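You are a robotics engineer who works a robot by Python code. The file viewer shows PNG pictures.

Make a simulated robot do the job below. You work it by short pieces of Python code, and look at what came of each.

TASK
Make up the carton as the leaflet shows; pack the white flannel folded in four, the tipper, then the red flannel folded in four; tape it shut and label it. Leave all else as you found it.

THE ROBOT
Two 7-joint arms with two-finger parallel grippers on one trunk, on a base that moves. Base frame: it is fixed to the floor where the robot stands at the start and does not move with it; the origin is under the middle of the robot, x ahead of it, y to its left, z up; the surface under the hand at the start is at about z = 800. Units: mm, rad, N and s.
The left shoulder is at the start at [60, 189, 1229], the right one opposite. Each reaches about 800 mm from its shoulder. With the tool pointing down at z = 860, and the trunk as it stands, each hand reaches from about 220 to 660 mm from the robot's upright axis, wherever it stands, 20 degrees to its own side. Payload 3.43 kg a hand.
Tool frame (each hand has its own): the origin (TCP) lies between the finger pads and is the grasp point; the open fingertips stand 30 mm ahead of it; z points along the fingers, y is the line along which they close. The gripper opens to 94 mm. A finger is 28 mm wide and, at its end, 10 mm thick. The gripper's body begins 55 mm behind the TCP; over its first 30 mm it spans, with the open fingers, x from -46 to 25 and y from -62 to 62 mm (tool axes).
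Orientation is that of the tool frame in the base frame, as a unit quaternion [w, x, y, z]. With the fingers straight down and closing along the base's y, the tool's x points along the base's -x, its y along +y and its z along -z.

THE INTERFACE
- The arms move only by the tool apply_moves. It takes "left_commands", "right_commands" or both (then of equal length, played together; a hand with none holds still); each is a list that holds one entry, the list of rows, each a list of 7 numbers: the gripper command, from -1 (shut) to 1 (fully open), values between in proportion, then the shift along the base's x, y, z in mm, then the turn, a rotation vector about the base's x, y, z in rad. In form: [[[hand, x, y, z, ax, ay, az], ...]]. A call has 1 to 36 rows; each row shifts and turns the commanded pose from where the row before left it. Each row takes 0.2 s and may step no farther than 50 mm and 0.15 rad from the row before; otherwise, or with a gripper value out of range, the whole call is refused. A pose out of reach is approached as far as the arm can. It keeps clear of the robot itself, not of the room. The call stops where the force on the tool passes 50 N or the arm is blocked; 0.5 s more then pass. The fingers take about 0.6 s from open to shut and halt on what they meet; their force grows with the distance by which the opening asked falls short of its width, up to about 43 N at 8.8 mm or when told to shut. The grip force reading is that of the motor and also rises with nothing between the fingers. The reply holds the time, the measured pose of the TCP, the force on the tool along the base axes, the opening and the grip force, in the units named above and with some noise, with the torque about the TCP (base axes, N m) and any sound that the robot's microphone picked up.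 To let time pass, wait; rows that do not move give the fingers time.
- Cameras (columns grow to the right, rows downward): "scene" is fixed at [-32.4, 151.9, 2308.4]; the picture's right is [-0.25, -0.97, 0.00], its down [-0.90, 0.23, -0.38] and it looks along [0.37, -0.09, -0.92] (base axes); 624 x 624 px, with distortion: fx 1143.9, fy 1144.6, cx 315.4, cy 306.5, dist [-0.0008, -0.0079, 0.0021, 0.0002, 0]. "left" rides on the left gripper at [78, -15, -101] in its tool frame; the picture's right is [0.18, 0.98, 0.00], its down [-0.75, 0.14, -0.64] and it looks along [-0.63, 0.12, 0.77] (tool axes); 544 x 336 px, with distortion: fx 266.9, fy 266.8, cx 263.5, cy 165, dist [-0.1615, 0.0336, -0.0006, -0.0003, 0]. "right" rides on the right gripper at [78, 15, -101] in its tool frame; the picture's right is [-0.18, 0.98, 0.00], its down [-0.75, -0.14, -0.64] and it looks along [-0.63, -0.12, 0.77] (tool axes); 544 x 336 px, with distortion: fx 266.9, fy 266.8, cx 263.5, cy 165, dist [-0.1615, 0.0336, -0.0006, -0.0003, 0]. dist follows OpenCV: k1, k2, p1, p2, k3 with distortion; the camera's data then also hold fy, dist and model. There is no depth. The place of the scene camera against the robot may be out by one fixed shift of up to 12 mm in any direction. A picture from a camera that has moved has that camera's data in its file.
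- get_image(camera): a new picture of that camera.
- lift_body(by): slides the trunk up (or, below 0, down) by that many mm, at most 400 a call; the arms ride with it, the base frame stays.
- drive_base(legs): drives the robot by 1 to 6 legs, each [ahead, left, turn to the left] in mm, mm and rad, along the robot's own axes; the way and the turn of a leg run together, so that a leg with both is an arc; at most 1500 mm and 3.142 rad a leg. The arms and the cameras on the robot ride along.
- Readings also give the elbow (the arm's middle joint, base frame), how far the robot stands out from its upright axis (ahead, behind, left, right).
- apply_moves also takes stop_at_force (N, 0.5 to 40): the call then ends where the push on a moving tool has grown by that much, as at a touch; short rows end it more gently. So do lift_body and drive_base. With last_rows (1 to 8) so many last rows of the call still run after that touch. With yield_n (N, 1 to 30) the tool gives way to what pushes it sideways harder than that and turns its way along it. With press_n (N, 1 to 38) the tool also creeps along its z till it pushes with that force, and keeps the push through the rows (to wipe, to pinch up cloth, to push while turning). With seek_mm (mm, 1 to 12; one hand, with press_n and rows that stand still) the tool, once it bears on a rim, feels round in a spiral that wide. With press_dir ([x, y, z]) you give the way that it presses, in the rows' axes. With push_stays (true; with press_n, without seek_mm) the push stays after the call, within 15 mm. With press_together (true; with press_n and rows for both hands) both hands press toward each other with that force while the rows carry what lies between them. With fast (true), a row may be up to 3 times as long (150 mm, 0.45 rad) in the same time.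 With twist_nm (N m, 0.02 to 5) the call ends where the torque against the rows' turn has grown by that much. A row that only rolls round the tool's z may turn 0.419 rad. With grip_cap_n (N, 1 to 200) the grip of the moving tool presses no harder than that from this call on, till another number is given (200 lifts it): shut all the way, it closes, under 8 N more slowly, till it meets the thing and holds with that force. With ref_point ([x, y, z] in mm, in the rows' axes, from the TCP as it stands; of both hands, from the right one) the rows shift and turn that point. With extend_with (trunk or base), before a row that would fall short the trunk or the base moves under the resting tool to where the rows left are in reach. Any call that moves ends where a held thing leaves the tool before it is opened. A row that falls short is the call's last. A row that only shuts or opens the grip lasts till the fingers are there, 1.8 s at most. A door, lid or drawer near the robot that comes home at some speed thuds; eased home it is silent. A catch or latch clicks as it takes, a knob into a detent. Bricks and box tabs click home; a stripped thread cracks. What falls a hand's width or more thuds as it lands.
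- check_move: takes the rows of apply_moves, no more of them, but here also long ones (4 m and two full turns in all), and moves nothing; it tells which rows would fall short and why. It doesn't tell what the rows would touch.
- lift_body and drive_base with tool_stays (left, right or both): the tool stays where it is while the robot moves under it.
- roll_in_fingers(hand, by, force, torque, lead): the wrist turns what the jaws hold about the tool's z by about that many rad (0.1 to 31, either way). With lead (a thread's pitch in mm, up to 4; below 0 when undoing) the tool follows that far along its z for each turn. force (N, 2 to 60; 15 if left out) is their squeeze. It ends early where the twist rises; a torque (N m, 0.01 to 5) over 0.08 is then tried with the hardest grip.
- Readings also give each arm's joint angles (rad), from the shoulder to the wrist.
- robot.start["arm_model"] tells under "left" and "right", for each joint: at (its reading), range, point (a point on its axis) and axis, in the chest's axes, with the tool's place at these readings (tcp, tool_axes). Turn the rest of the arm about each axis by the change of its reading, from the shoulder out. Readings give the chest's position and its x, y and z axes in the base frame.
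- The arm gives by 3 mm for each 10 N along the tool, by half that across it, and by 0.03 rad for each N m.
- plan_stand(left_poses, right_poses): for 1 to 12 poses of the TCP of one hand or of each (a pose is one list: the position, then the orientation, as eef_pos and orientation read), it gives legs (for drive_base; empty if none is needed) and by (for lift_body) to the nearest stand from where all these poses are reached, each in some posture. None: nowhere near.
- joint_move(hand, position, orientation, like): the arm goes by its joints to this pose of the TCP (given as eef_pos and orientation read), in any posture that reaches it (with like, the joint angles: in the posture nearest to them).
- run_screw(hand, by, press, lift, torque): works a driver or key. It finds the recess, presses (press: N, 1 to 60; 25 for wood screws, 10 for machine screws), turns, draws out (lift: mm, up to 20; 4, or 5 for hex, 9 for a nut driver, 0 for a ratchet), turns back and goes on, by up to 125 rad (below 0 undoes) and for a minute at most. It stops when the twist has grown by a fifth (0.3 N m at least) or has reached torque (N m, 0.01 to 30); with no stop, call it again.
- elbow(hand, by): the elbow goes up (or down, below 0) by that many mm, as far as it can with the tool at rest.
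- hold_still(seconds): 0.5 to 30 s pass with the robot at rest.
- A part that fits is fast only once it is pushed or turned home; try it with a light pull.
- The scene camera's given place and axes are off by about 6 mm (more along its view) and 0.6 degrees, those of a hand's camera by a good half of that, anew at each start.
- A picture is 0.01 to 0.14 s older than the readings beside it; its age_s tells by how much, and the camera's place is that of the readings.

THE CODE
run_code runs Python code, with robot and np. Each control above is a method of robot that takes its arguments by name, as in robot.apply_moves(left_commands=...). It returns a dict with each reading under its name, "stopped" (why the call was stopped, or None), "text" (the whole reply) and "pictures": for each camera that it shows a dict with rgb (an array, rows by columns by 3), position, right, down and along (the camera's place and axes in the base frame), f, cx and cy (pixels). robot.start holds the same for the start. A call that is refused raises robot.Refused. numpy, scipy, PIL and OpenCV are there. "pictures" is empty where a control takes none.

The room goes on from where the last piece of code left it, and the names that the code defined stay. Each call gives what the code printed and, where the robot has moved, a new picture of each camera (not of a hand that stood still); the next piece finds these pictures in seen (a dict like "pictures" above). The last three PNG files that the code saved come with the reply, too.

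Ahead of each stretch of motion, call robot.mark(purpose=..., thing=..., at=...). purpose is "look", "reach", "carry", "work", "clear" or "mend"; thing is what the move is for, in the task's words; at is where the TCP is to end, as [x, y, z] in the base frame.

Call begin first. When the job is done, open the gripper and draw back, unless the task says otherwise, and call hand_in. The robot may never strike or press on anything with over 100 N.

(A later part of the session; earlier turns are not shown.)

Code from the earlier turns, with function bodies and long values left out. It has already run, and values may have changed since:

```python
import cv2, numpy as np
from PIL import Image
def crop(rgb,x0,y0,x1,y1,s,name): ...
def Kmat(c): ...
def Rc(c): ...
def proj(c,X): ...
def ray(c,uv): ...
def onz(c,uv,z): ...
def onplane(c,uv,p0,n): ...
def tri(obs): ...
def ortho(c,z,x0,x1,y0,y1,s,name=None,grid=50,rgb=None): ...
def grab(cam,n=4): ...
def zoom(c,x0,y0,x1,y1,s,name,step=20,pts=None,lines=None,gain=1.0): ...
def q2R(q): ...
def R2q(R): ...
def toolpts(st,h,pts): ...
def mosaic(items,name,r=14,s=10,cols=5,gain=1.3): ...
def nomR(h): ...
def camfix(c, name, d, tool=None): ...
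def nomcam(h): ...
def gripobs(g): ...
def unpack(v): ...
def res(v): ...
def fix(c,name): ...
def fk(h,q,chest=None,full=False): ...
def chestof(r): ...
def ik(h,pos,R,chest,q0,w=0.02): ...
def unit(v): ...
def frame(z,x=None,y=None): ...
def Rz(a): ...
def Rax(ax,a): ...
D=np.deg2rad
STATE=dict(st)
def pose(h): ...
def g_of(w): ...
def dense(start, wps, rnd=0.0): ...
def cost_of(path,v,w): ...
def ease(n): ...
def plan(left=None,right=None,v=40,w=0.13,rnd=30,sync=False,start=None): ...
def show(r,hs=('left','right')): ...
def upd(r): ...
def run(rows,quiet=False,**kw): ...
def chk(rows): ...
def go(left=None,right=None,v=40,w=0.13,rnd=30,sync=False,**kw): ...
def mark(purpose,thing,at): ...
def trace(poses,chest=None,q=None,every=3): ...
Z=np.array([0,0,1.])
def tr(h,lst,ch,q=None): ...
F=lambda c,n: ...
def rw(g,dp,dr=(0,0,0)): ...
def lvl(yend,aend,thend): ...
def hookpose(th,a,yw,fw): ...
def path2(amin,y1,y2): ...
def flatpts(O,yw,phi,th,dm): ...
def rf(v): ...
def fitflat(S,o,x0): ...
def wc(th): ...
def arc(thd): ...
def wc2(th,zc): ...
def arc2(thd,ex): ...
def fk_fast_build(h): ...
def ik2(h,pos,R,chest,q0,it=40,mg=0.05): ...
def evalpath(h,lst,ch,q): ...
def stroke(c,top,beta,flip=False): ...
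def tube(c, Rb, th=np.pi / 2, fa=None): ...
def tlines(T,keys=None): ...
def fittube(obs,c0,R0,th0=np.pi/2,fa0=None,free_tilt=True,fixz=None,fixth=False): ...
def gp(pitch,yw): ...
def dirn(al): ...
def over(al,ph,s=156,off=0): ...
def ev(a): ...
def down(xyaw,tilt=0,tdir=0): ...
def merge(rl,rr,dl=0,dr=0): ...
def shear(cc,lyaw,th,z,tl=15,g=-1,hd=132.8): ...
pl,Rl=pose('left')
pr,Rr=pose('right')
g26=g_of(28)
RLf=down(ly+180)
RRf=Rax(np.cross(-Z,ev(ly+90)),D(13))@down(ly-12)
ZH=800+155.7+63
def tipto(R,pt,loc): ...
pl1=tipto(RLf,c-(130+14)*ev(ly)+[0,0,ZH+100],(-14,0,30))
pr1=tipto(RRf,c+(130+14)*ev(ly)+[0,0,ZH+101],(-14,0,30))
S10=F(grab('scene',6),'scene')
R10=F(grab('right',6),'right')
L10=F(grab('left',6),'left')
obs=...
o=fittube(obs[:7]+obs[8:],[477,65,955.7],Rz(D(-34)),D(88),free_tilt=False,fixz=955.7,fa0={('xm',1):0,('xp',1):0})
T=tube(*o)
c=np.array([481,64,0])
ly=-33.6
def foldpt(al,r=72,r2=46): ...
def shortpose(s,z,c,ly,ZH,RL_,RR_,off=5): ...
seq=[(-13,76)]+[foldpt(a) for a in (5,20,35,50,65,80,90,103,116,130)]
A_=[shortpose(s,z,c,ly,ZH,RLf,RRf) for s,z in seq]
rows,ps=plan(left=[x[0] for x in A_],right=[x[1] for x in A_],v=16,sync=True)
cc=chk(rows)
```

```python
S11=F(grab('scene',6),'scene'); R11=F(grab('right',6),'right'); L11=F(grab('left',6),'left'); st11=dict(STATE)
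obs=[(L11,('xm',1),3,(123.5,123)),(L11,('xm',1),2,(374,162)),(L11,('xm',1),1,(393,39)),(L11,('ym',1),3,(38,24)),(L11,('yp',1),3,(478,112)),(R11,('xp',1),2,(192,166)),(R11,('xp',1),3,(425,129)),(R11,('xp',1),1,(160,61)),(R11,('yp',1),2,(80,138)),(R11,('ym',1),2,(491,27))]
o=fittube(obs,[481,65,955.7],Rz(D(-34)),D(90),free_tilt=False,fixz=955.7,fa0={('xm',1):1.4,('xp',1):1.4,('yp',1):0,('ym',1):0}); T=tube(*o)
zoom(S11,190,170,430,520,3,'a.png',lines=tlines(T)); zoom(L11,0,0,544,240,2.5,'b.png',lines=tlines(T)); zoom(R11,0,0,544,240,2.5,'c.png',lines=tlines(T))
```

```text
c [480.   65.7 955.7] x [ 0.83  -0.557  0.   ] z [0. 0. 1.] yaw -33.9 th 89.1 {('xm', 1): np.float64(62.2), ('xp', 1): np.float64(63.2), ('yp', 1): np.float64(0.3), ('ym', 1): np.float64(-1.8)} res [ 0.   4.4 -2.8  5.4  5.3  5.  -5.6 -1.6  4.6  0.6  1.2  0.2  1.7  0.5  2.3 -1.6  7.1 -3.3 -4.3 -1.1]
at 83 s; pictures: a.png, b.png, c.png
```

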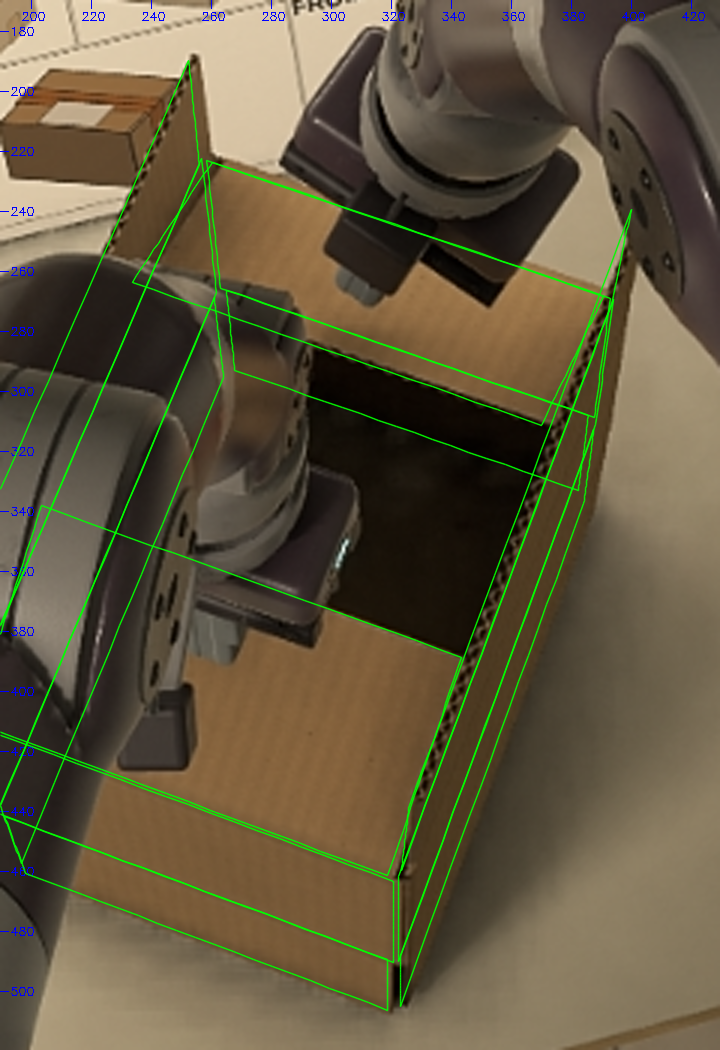

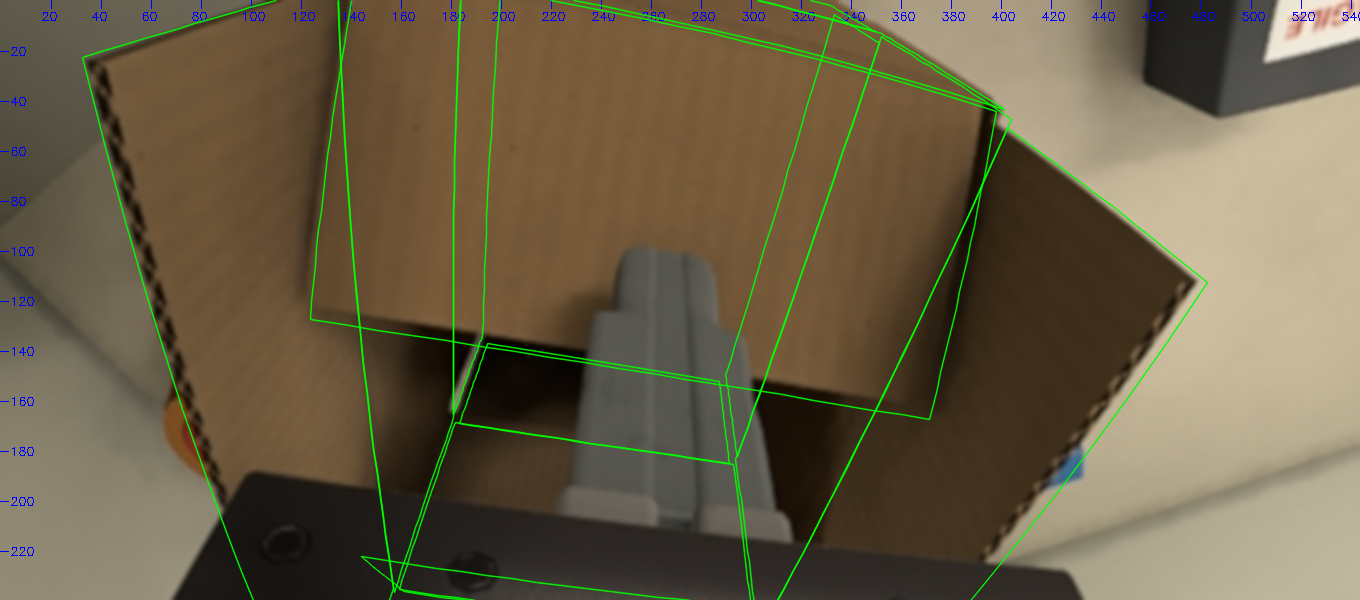

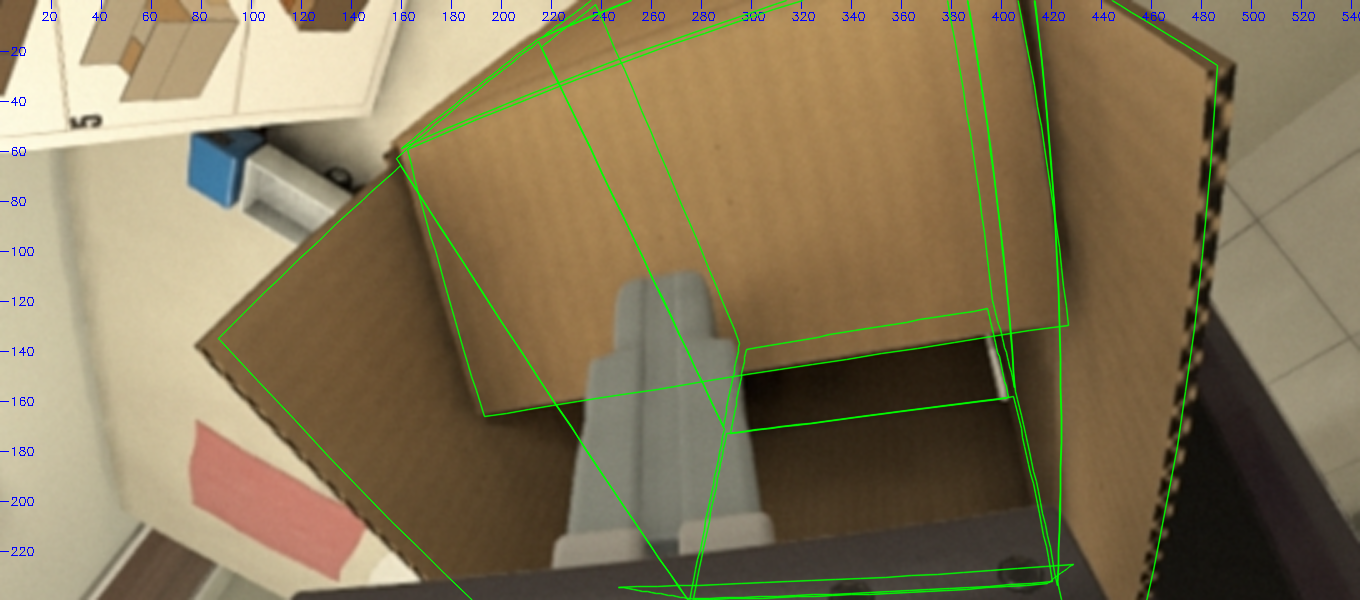

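```python
c=np.array([480,65,0]); ly=-33.8
A_=[shortpose(s,z,c,ly,ZH,RLf,RRf) for s,z in [(66,30)]+[foldpt(a) for a in (90,103,116,130,140)]]
mark('work','carton',A_[-1][1][0]); r=go(left=[x[0] for x in A_],right=[x[1] for x in A_],v=22,sync=True)
pa=shortpose(*foldpt(140),c,ly,ZH,RLf,RRf); pb=shortpose(*foldpt(158),c,ly,ZH,RLf,RRf)
r=run({'left':[rw(-1,(pb[0][0]-pa[0][0])/4)]*4,'right':[rw(-1,(pb[1][0]-pa[1][0])/4)]*4},stop_at_force=8)
B_=[shortpose(s,z,c,ly,ZH,RLf,RRf) for s,z in [foldpt(135),foldpt(110),(66,20),(60,60)]]
mark('clear','carton',B_[-1][1][0]); r=go(left=[x[0] for x in B_],right=[x[1] for x in B_],v=28,sync=True)
```

```text
t=84.6 stopped: None
  left [ 411.   111.3 1016.5] z [ 0.  0. -1.] F [3.1, -2.1, 2.6] T [-0.06, 0.01, 0.01] open 0.0 33.5 q [-0.46, 0.91, 0.75, 1.14, -0.01, 0.34, -0.13]
  right [ 546.    14.4 1015.7] z [ 0.12  0.19 -0.97] F [-2.0, 1.5, 2.2] T [-0.02, 0.0, 0.0] open 0.0 22.5 q [-0.13, 1.33, 0.13, 1.18, 0.47, 0.38, -2.63]
  > left joints allow a turn about the tool's z of: [2.793, -3.142]
  > right joints allow a turn about the tool's z of: [5.585, -0.349]
t=85.9 stopped: None
  left [ 401.7  117.9 1007.5] z [ 0.  0. -1.] F [2.8, -1.5, 2.2] T [-0.09, -0.05, 0.0] open 0.0 33.1 q [-0.46, 0.91, 0.77, 1.16, -0.01, 0.3, -0.14]
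  right [ 556.1    8.3 1008.1] z [ 0.12  0.19 -0.97] F [-2.6, 2.2, 2.0] T [0.01, 0.07, 0.03] open 0.0 22.0 q [-0.12, 1.39, 0.1, 1.12, 0.44, 0.42, -2.61]
  > left joints allow a turn about the tool's z of: [2.793, -3.142]
  > right joints allow a turn about the tool's z of: [5.585, -0.349]
t=87.4 stopped: None
  left [ 408.5  113.5 1108.2] z [-0.   -0.01 -1.  ] F [0.4, 0.1, -0.6] T [-0.02, 0.05, -0.01] open 0.0 33.5 q [-0.46, 0.62, 0.75, 1.34, 0.01, 0.43, -0.15]
  right [ 547.9   14.5 1108.5] z [ 0.13  0.18 -0.98] F [-0.3, 0.2, 0.0] T [-0.01, -0.02, -0.01] open 0.0 22.5 q [-0.14, 1.07, 0.13, 1.36, 0.38, 0.45, -2.53]
  > left joints allow a turn about the tool's z of: [2.793, -3.142]
  > right joints allow a turn about the tool's z of: [5.411, -0.349]
at 87 s; pictures: scene, left
```

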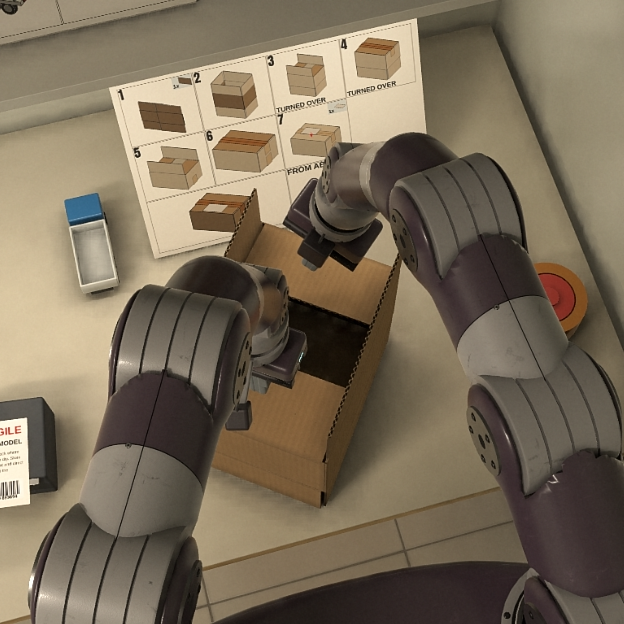

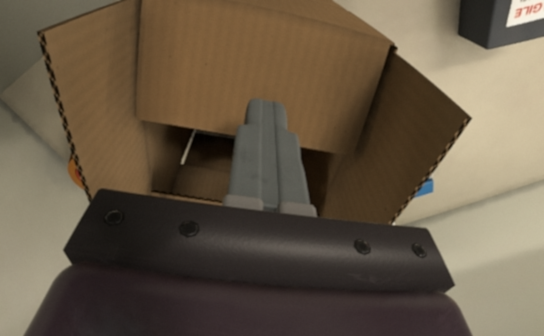

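```python
S12=F(grab('scene',6),'scene'); R12=F(grab('right',6),'right'); L12=F(grab('left',6),'left'); st12=dict(STATE)
for a in (75,):
    T=tube([480,65.7,955.7],Rz(D(-33.9)),D(89.5),{('xm',1):D(a),('xp',1):D(a)})
zoom(S12,190,170,430,520,3,'a.png',lines=tlines(T,[('xm',1),('xp',1)])); zoom(L12,0,0,544,240,2.5,'b.png',lines=tlines(T,[('xm',1),('xp',1)]),gain=1.5); zoom(R12,0,0,544,240,2.5,'c.png',lines=tlines(T,[('xm',1),('xp',1)]),gain=1.3)
for a in (60,70,80,90): 
    T=tube([480,65.7,955.7],Rz(D(-33.9)),D(89.5),{('xm',1):D(a),('xp',1):D(a)}); print(a,proj(L12,T[('xm',1)][2:]).round().tolist(),proj(R12,T[('xp',1)][2:]).round().tolist())
```

```text
60 [[372.0, 172.0], [124.0, 132.0]] [[192.0, 170.0], [430.0, 131.0]]
70 [[363.0, 166.0], [133.0, 129.0]] [[202.0, 164.0], [425.0, 126.0]]
80 [[356.0, 158.0], [141.0, 124.0]] [[210.0, 156.0], [420.0, 119.0]]
90 [[350.0, 149.0], [148.0, 115.0]] [[217.0, 147.0], [415.0, 109.0]]
at 87 s; pictures: a.png, b.png, c.png
```

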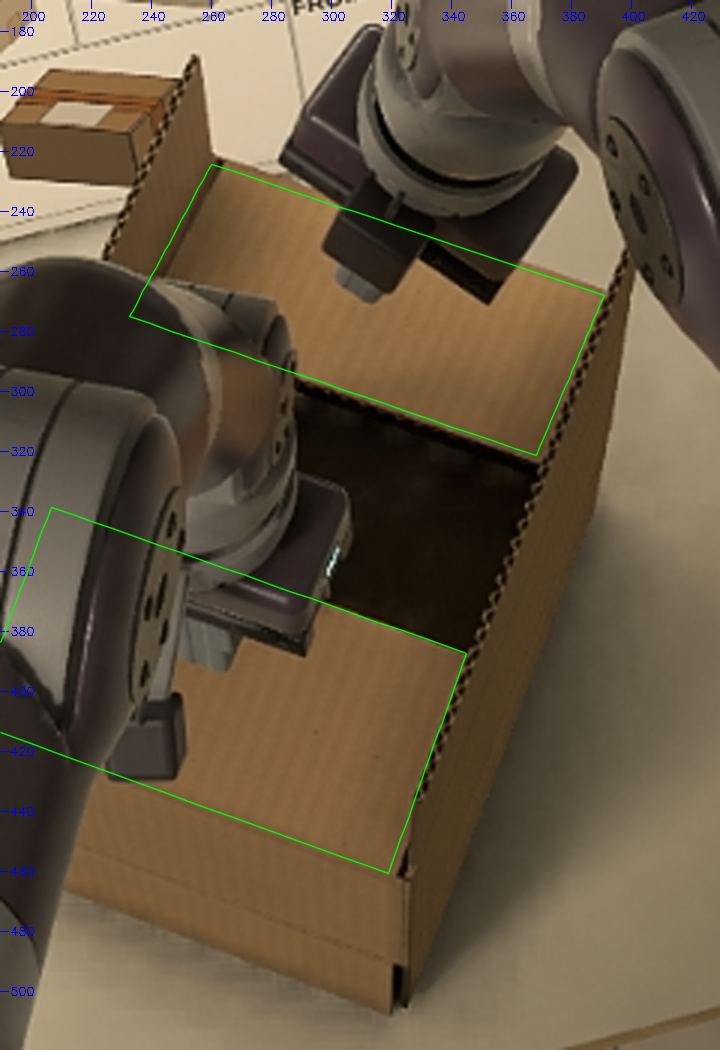

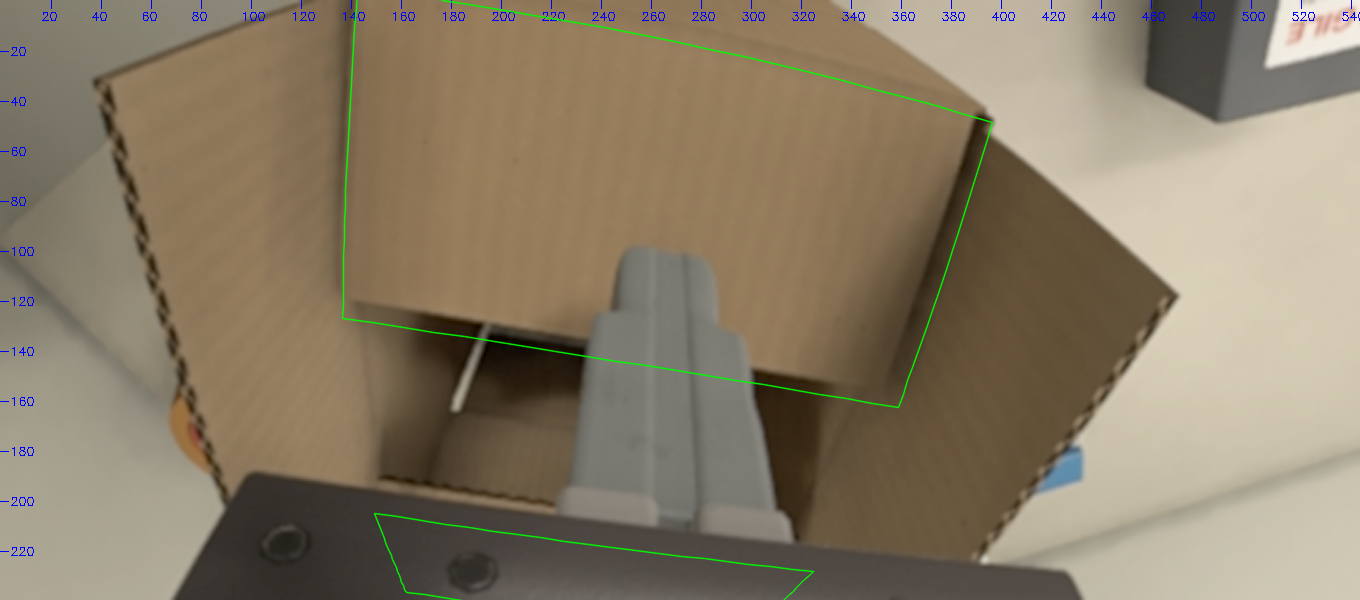

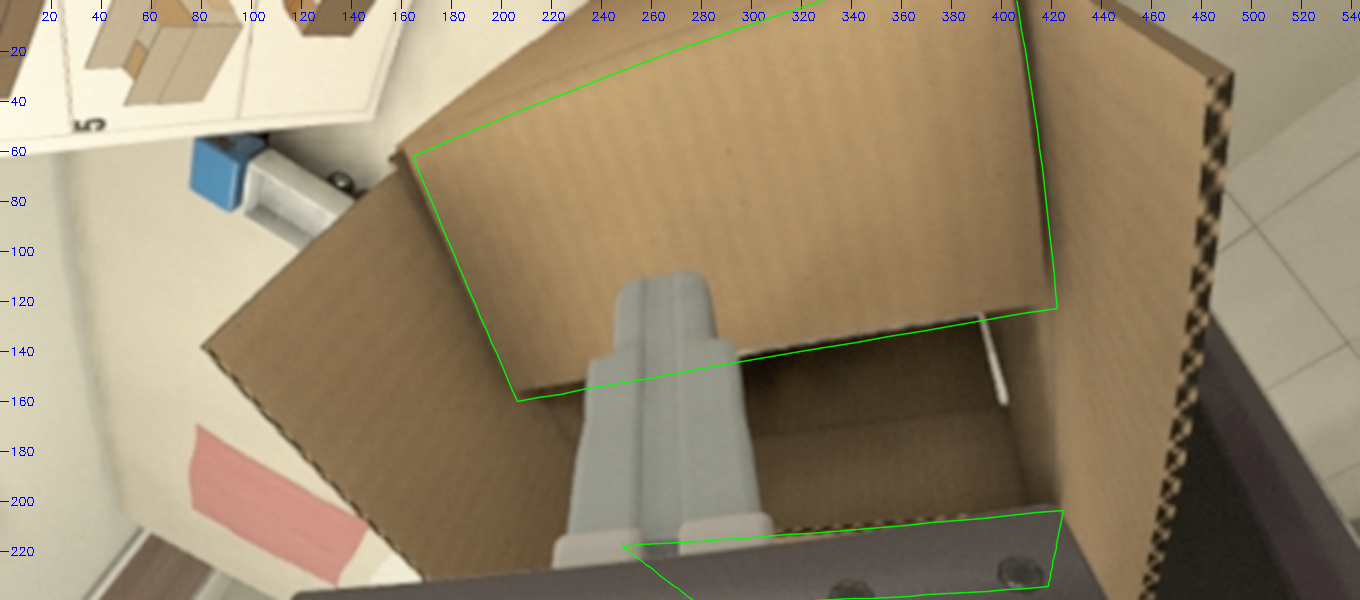

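```python
TIPC=np.array([[x,y,z] for x in(-14,14) for y,z in((-10,26),(-6,30),(6,30),(10,26))],float)
def flappose(c,ly,zh,side,al,R,r=66,gap=0,along=0):
    nn=side*ev(ly+90); a=D(al); dv=Z*np.cos(a)-nn*np.sin(a); no=nn*np.cos(a)+Z*np.sin(a)
    h=np.array([c[0],c[1],zh])+90*nn+along*ev(ly); tc=R@np.array([0,0,30.]); m=((TIPC@R.T-tc)@no).min()
    return (h+r*dv+(3+gap-m)*no-tc,R,-1)
RLl=Rax(np.cross(-Z,ev(-75)),D(16))@down(ly+180); RRl=Rax(np.cross(-Z,ev(ly+90)),D(32))@down(ly-12)
ZL=ZH+3
l0=flappose(c,ly,ZL,1,0,RLl,gap=9,r=70); r0=flappose(c,ly,ZL,-1,0,RRl,gap=9,r=70)
pl,Rl=pose('left'); pr,Rr=pose('right')
wl=[(pl+10*ev(ly+90)+[0,0,50],Rl,-1),(l0[0]-60*ev(ly)-10*ev(ly+90)+[0,0,42],RLl,-1),(l0[0]+[0,0,36]+3*ev(ly+90),RLl,-1),l0]
wr=[(pr-10*ev(ly+90)+[0,0,50],Rr,-1),(r0[0]+60*ev(ly)+10*ev(ly+90)+[0,0,44],RRl,-1),(r0[0]+[0,0,38]-3*ev(ly+90),RRl,-1),r0]
als=(5,20,35,50,65,80,90)
fl=[flappose(c,ly,ZL,1,a,RLl) for a in als]; fr=[flappose(c,ly,ZL,-1,a,RRl) for a in als]
rows,ps=plan(left=wl+fl,right=wr+fr,v=25,sync=True); cc=chk(rows); print(fl[-1][0],fr[-1][0])
if 'every row' in cc['text']:
    mark('reach','carton',r0[0]); go(left=wl,right=wr,v=30,rnd=20)
```

```text
17 rows: right hand would fall short: row 7, 8, 9, 10 (row 7: joint 3, 7 at its end (1 is at the shoulder); short by 20.0 mm and 0.07 rad; another posture of the arm reaches the last pose; with extend_with the robot looks for a place from which the rows are in reach)
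[ 491.211   92.931 1057.531] [ 457.805   31.846 1054.794]
at 87 s; pictures: scene
```

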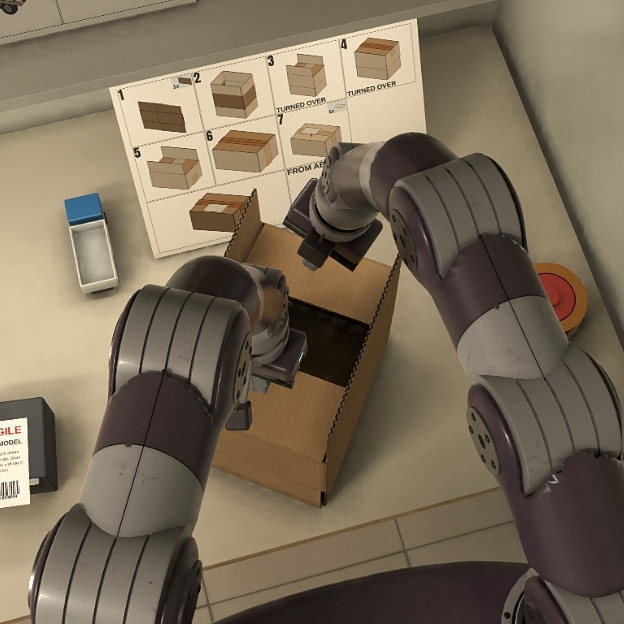

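```python
RRl=Rax(np.cross(-Z,ev(ly+90)),D(28))@down(ly-90)
r0=flappose(c,ly,ZL,-1,0,RRl,gap=9,r=70)
wr=[(pr-10*ev(ly+90)+[0,0,50],Rz(-0.3)@Rr,-1),(r0[0]+60*ev(ly)+10*ev(ly+90)+[0,0,44],Rz(0.3)@RRl,-1),(r0[0]+[0,0,38]-3*ev(ly+90),RRl,-1),r0]
fr=[flappose(c,ly,ZL,-1,a,RRl) for a in als]
rows,ps=plan(left=wl+fl,right=wr+fr,v=25,sync=True); cc=chk(rows)
if 'every row' in cc['text']:
    mark('reach','carton',r0[0]); go(left=wl,right=wr,v=30,rnd=20)
    mark('work','carton',fr[-1][0]); r=go(left=fl[:3],right=fr[:3],v=6,sync=True,stop_at_force=6)
```

```text
19 rows: every row is in reach
t=90.8 stopped: None
  left [ 539.5  165.2 1119.9] z [ 0.07 -0.26 -0.96] F [0.4, 0.3, -0.7] T [-0.09, 0.07, -0.03] open 0.0 33.4 q [-0.15, 0.86, 0.57, 1.02, 0.44, 0.62, -0.8]
  right [ 407.4  -42.1 1117.5] z [ 0.27  0.39 -0.88] F [-1.3, 0.4, -0.2] T [-0.01, -0.1, -0.07] open 0.0 22.0 q [0.11, 0.46, 0.85, 1.68, 1.79, 0.44, -2.85]
  > left joints allow a turn about the tool's z of: [2.269, -3.84]
  > right joints allow a turn about the tool's z of: [6.109, -0.873]
t=92.7 stopped: stopped in row 7 (left hand): the force on the tool changed by as much as was asked; the commanded pose now lies on the row's line, as far along as the tool got
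  left [ 528.8  147.3 1117.7] z [ 0.07 -0.27 -0.96] F [2.9, 3.6, -0.3] T [0.0, 0.02, -0.05] open 0.0 33.2 q [-0.19, 0.84, 0.59, 1.05, 0.46, 0.59, -0.78]
  right [ 421.   -23.3 1115.2] z [ 0.26  0.39 -0.88] F [-2.7, -2.5, 0.9] T [-0.13, 0.02, -0.06] open 0.0 22.1 q [0.05, 0.5, 0.82, 1.65, 1.79, 0.42, -2.78]
  > left joints allow a turn about the tool's z of: [2.269, -3.84]
  > right joints allow a turn about the tool's z of: [6.109, -1.047]
  > stopped in row 7 (left hand): the force on the tool changed by as much as was asked; the commanded pose now lies on the row's line, as far along as the tool got
at 93 s; pictures: scene, right, left
```

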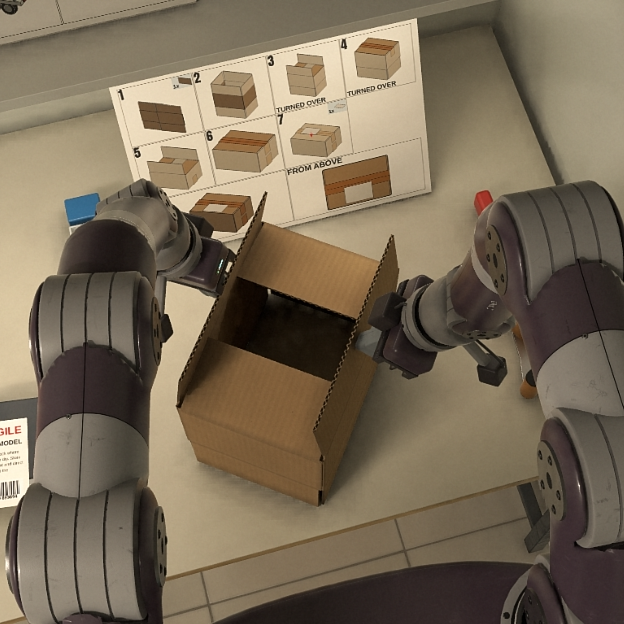

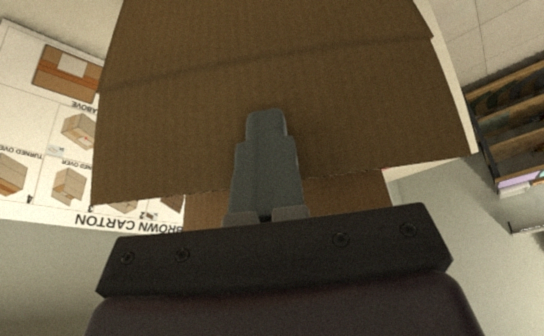

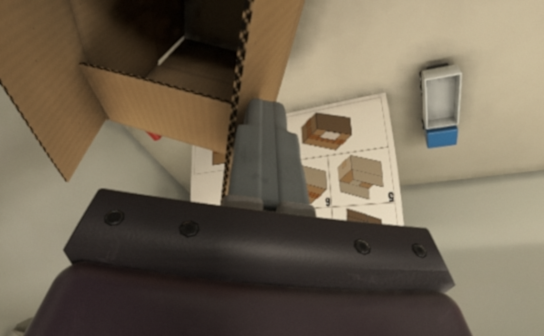

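```python
S13=F(grab('scene',6),'scene'); L13=F(grab('left',6),'left')
r=robot.hold_still(seconds=0.5); print(r['left_force'],r['right_force'])
a=cv2.resize(S12['rgb'][200:460,220:420],None,fx=3.5,fy=3.5,interpolation=cv2.INTER_CUBIC); b=cv2.resize(S13['rgb'][200:460,220:420],None,fx=3.5,fy=3.5,interpolation=cv2.INTER_CUBIC)
Image.fromarray(np.hstack([a,b])).save('a.png')
T=tube([480,65.7,955.7],Rz(D(-33.9)),D(89.5),{('xm',1):D(79),('xp',1):D(79),('yp',1):D(10),('ym',1):D(10)})
zoom(L13,0,0,320,220,4,'b.png',lines=tlines(T,[('xm',1),('xp',1),('ym',1)]),gain=1.5)
```

```text
[2.9, 3.9, -0.1] [-2.6, -2.6, 0.8]
at 93 s; pictures: scene, a.png, b.png
```

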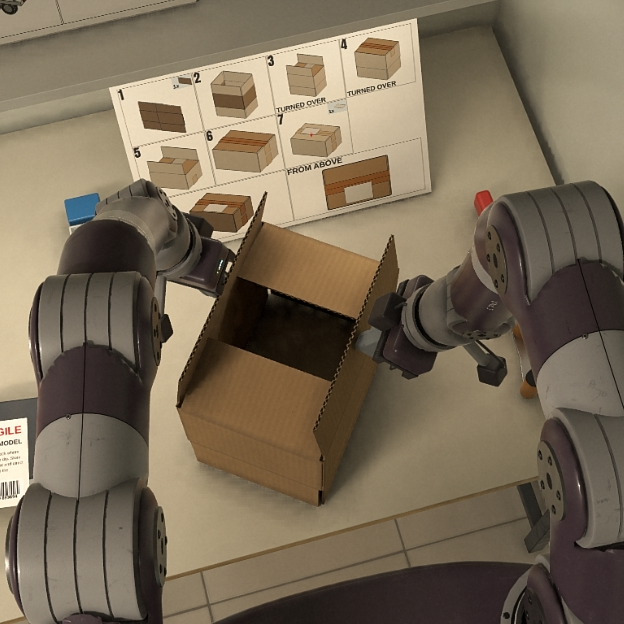

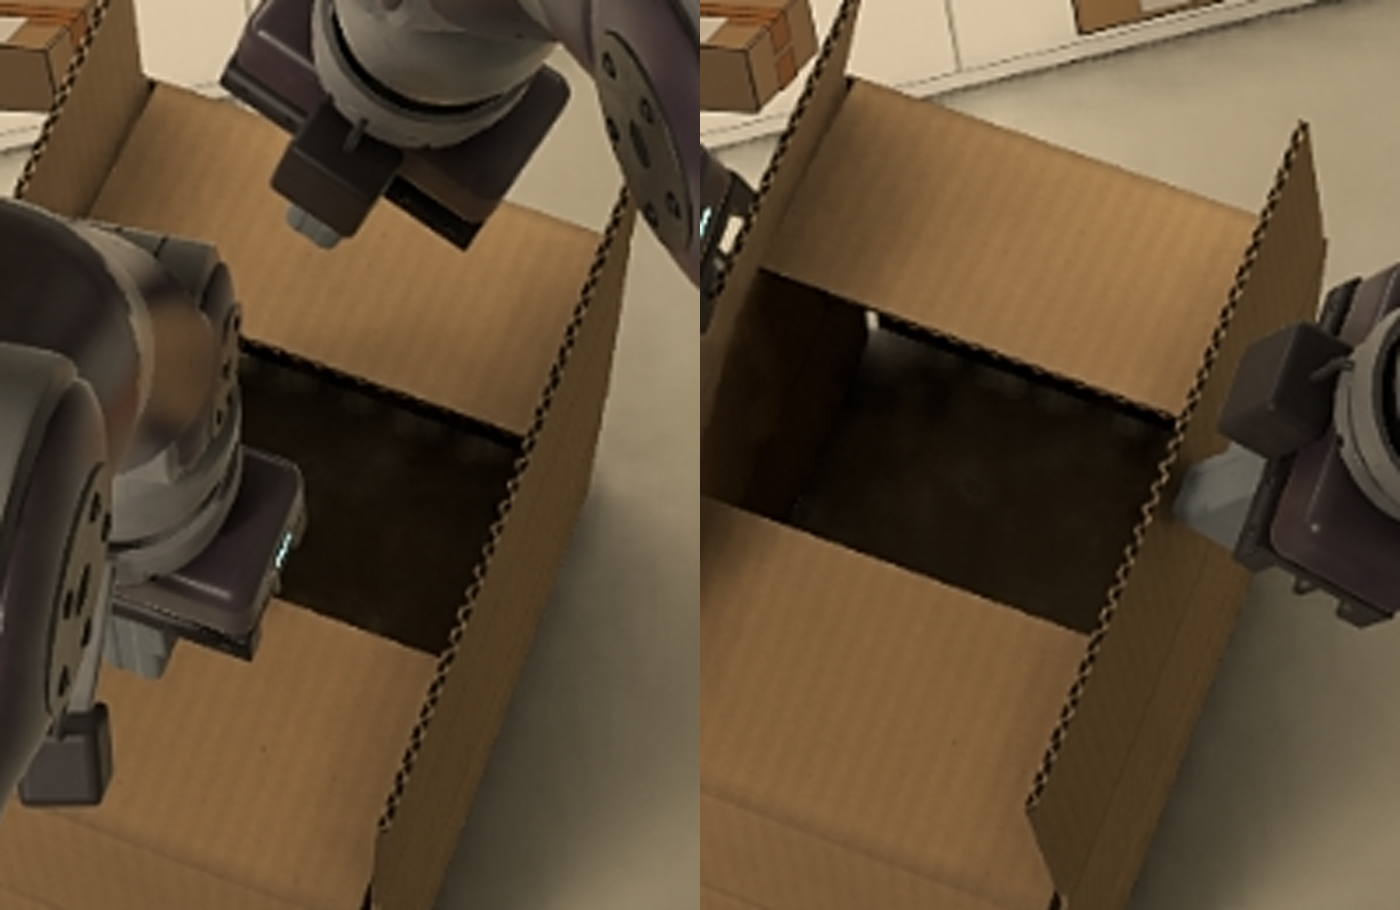

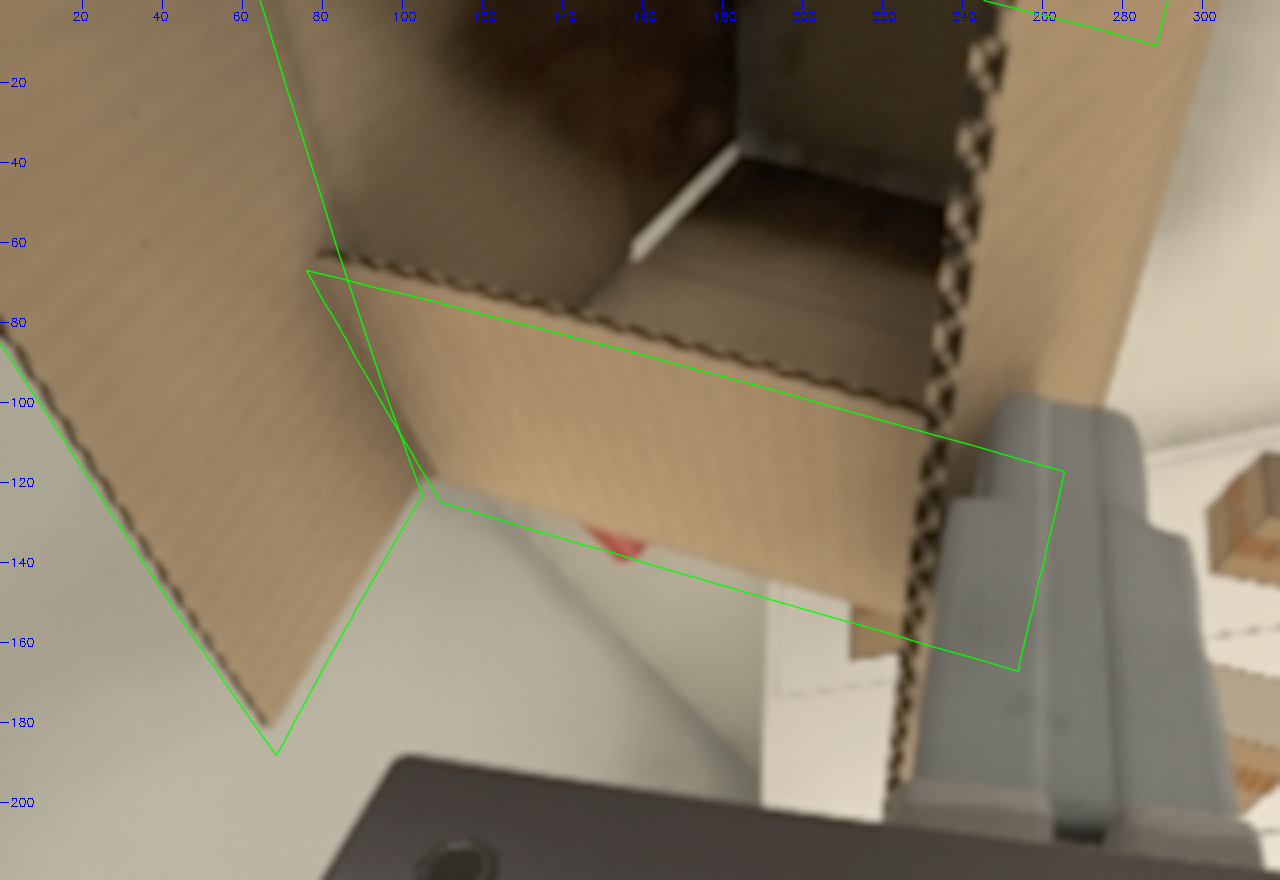

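```python
mark('work','carton',fr[2][0]); r=go(left=fl[1:3],right=fr[1:3],v=3,sync=True,stop_at_force=7)
```

```text
t=94.4 stopped: stopped in row 3 (right hand): the force on the tool changed by as much as was asked; the commanded pose now lies on the row's line, as far along as the tool got
  left [ 527.1  147.  1117.9] z [ 0.07 -0.26 -0.96] F [2.8, 4.1, 0.5] T [0.02, 0.02, -0.06] open 0.0 32.7 q [-0.19, 0.83, 0.6, 1.05, 0.46, 0.58, -0.78]
  right [ 421.1  -23.1 1116. ] z [ 0.26  0.38 -0.89] F [-2.6, -2.6, 1.0] T [-0.1, 0.01, -0.05] open 0.0 22.5 q [0.04, 0.5, 0.82, 1.65, 1.78, 0.42, -2.76]
  > left joints allow a turn about the tool's z of: [2.269, -3.84]
  > right joints allow a turn about the tool's z of: [6.109, -1.047]
  > stopped in row 3 (right hand): the force on the tool changed by as much as was asked; the commanded pose now lies on the row's line, as far along as the tool got
at 94 s; pictures: scene
```

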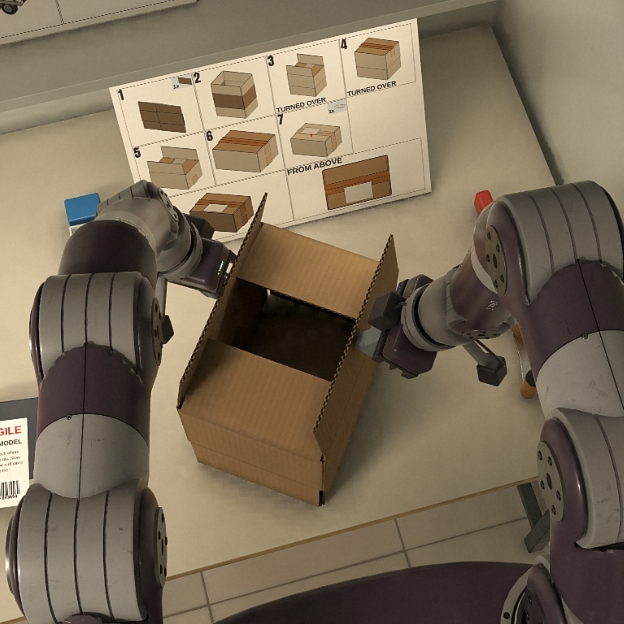

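```python
pl,Rl=pose('left'); pr,Rr=pose('right')
RRf=Rax(np.cross(-Z,ev(ly+90)),D(12))@down(ly-5)
top=shortpose(66,100,c,ly,ZH,RLf,RRf); mid=shortpose(66,30,c,ly,ZH,RLf,RRf)
wl=[(pl+14*ev(ly+90)+[0,0,8],Rl,-1),(l0[0]+[0,0,40]-10*ev(ly),Rl,-1),(top[0][0]+70*ev(ly+90)+[0,0,12],RLf,-1),top[0],mid[0]]
wr=[(pr-14*ev(ly+90)+[0,0,8],Rr,-1),(r0[0]+[0,0,42]+10*ev(ly),Rz(0.3)@Rr,-1),(top[1][0]-70*ev(ly+90)+[0,0,14],Rz(-0.3)@RRf,-1),top[1],mid[1]]
A_=[shortpose(s,z,c,ly,ZH,RLf,RRf) for s,z in [foldpt(a) for a in (90,110,130,148,164)]]
rows,ps=plan(left=wl+[x[0] for x in A_],right=wr+[x[1] for x in A_],v=28,sync=True); cc=chk(rows)
if 'every row' in cc['text']:
    mark('mend','carton',A_[-1][1][0]); r=run(rows)
    r=run({'left':[rw(-1,-2*ev(ly))]*7,'right':[rw(-1,2*ev(ly))]*7},stop_at_force=7)
    print(np.linalg.norm((pose('left')[0]-pose('right')[0])[:2]))
```

```text
20 rows: every row is in reach
t=98.9 stopped: None
  left [ 398.   119.3 1005.4] z [ 0.01 -0.   -1.  ] F [3.3, -1.8, 1.6] T [-0.07, 0.01, 0.01] open 0.0 33.4 q [-0.46, 0.91, 0.75, 1.2, 0.0, 0.27, -0.15]
  right [ 561.6    8.  1006.7] z [ 0.11  0.18 -0.98] F [-2.5, 1.7, 1.2] T [0.04, 0.03, 0.0] open 0.0 22.6 q [-0.12, 1.35, 0.21, 0.98, 0.36, 0.49, -2.66]
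  > left joints allow a turn about the tool's z of: [2.793, -3.142]
  > right joints allow a turn about the tool's z of: [5.585, -0.349]
t=100.7 stopped: None
  left [ 386.1  126.6 1005.2] z [ 0.01 -0.   -1.  ] F [3.6, -2.4, 0.5] T [-0.08, -0.07, 0.0] open 0.0 33.2 q [-0.45, 0.88, 0.79, 1.25, 0.01, 0.22, -0.16]
  right [ 572.9    1.  1005.8] z [ 0.1   0.18 -0.98] F [-4.3, 2.9, 0.7] T [0.07, 0.08, 0.02] open 0.0 22.5 q [-0.1, 1.4, 0.18, 0.92, 0.33, 0.54, -2.64]
  > left joints allow a turn about the tool's z of: [2.793, -3.142]
  > right joints allow a turn about the tool's z of: [5.585, -0.349]
225.09908929180497
at 101 s; pictures: scene, right, left
```

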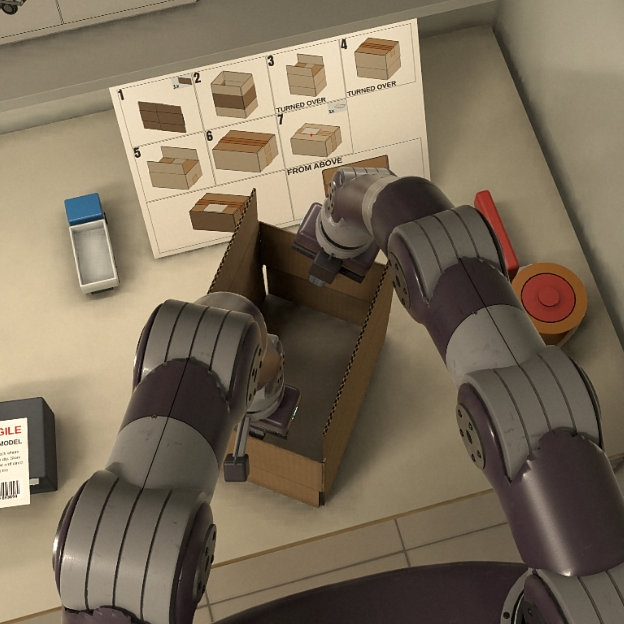

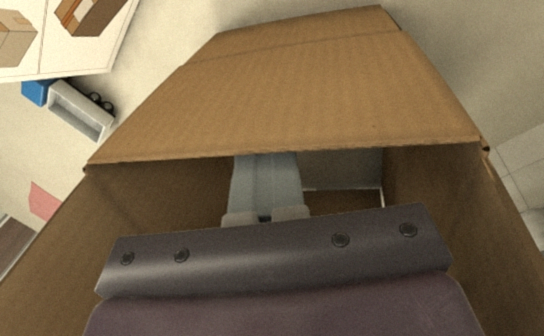

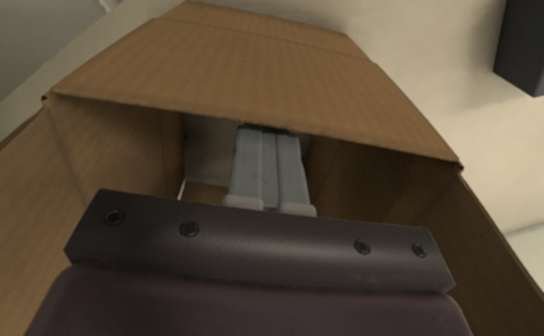

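```python
B_=[shortpose(s,z,c,ly,ZH,RLf,RRf) for s,z in [foldpt(160),foldpt(130),foldpt(105),(66,25),(62,70)]]
wl=[x[0] for x in B_]+[(B_[-1][0][0]+12*ev(ly+90)+[0,0,42],RLf,-1),(l0[0]-60*ev(ly)-10*ev(ly+90)+[0,0,42],RLl,-1),(l0[0]+[0,0,36]+3*ev(ly+90),RLl,-1),l0]
wr=[x[1] for x in B_]+[(B_[-1][1][0]-12*ev(ly+90)+[0,0,42],Rz(-0.3)@RRf,-1),(r0[0]+60*ev(ly)+10*ev(ly+90)+[0,0,44],Rz(0.3)@RRl,-1),(r0[0]+[0,0,38]-3*ev(ly+90),RRl,-1),r0]
rows,ps=plan(left=wl,right=wr,v=30,sync=True); cc=chk(rows)
if 'every row' in cc['text']:
    mark('reach','carton',r0[0]); r=run(rows)
    S14=F(grab('scene',6),'scene'); L14=F(grab('left',6),'left')
    a=cv2.resize(S13['rgb'][200:460,220:420],None,fx=3.5,fy=3.5,interpolation=cv2.INTER_CUBIC); b=cv2.resize(S14['rgb'][200:460,220:420],None,fx=3.5,fy=3.5,interpolation=cv2.INTER_CUBIC)
    Image.fromarray(np.hstack([a,b])).save('a.png')
    T=tube([480,65.7,955.7],Rz(D(-33.9)),D(89.5),{('xm',1):D(90),('xp',1):D(90),('yp',1):D(3),('ym',1):D(3)})
    zoom(L14,0,0,320,220,4,'b.png',lines=tlines(T,[('xm',1),('xp',1),('ym',1)]),gain=1.5)
```

```text
19 rows: every row is in reach
t=105.0 stopped: None
  left [ 538.8  166.7 1119.8] z [ 0.06 -0.26 -0.96] F [0.3, 1.0, -0.1] T [-0.13, 0.03, -0.03] open 0.0 33.4 q [-0.15, 0.88, 0.52, 1.06, 0.44, 0.63, -0.8]
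  right [ 410.3  -42.2 1118.9] z [ 0.26  0.39 -0.89] F [-0.4, 0.4, 0.4] T [-0.05, -0.02, -0.04] open 0.0 21.8 q [0.11, 0.42, 0.9, 1.64, 1.73, 0.43, -2.78]
  > left joints allow a turn about the tool's z of: [2.269, -3.84]
  > right joints allow a turn about the tool's z of: [6.109, -0.873]
at 105 s; pictures: scene, right, left, a.png, b.png
```

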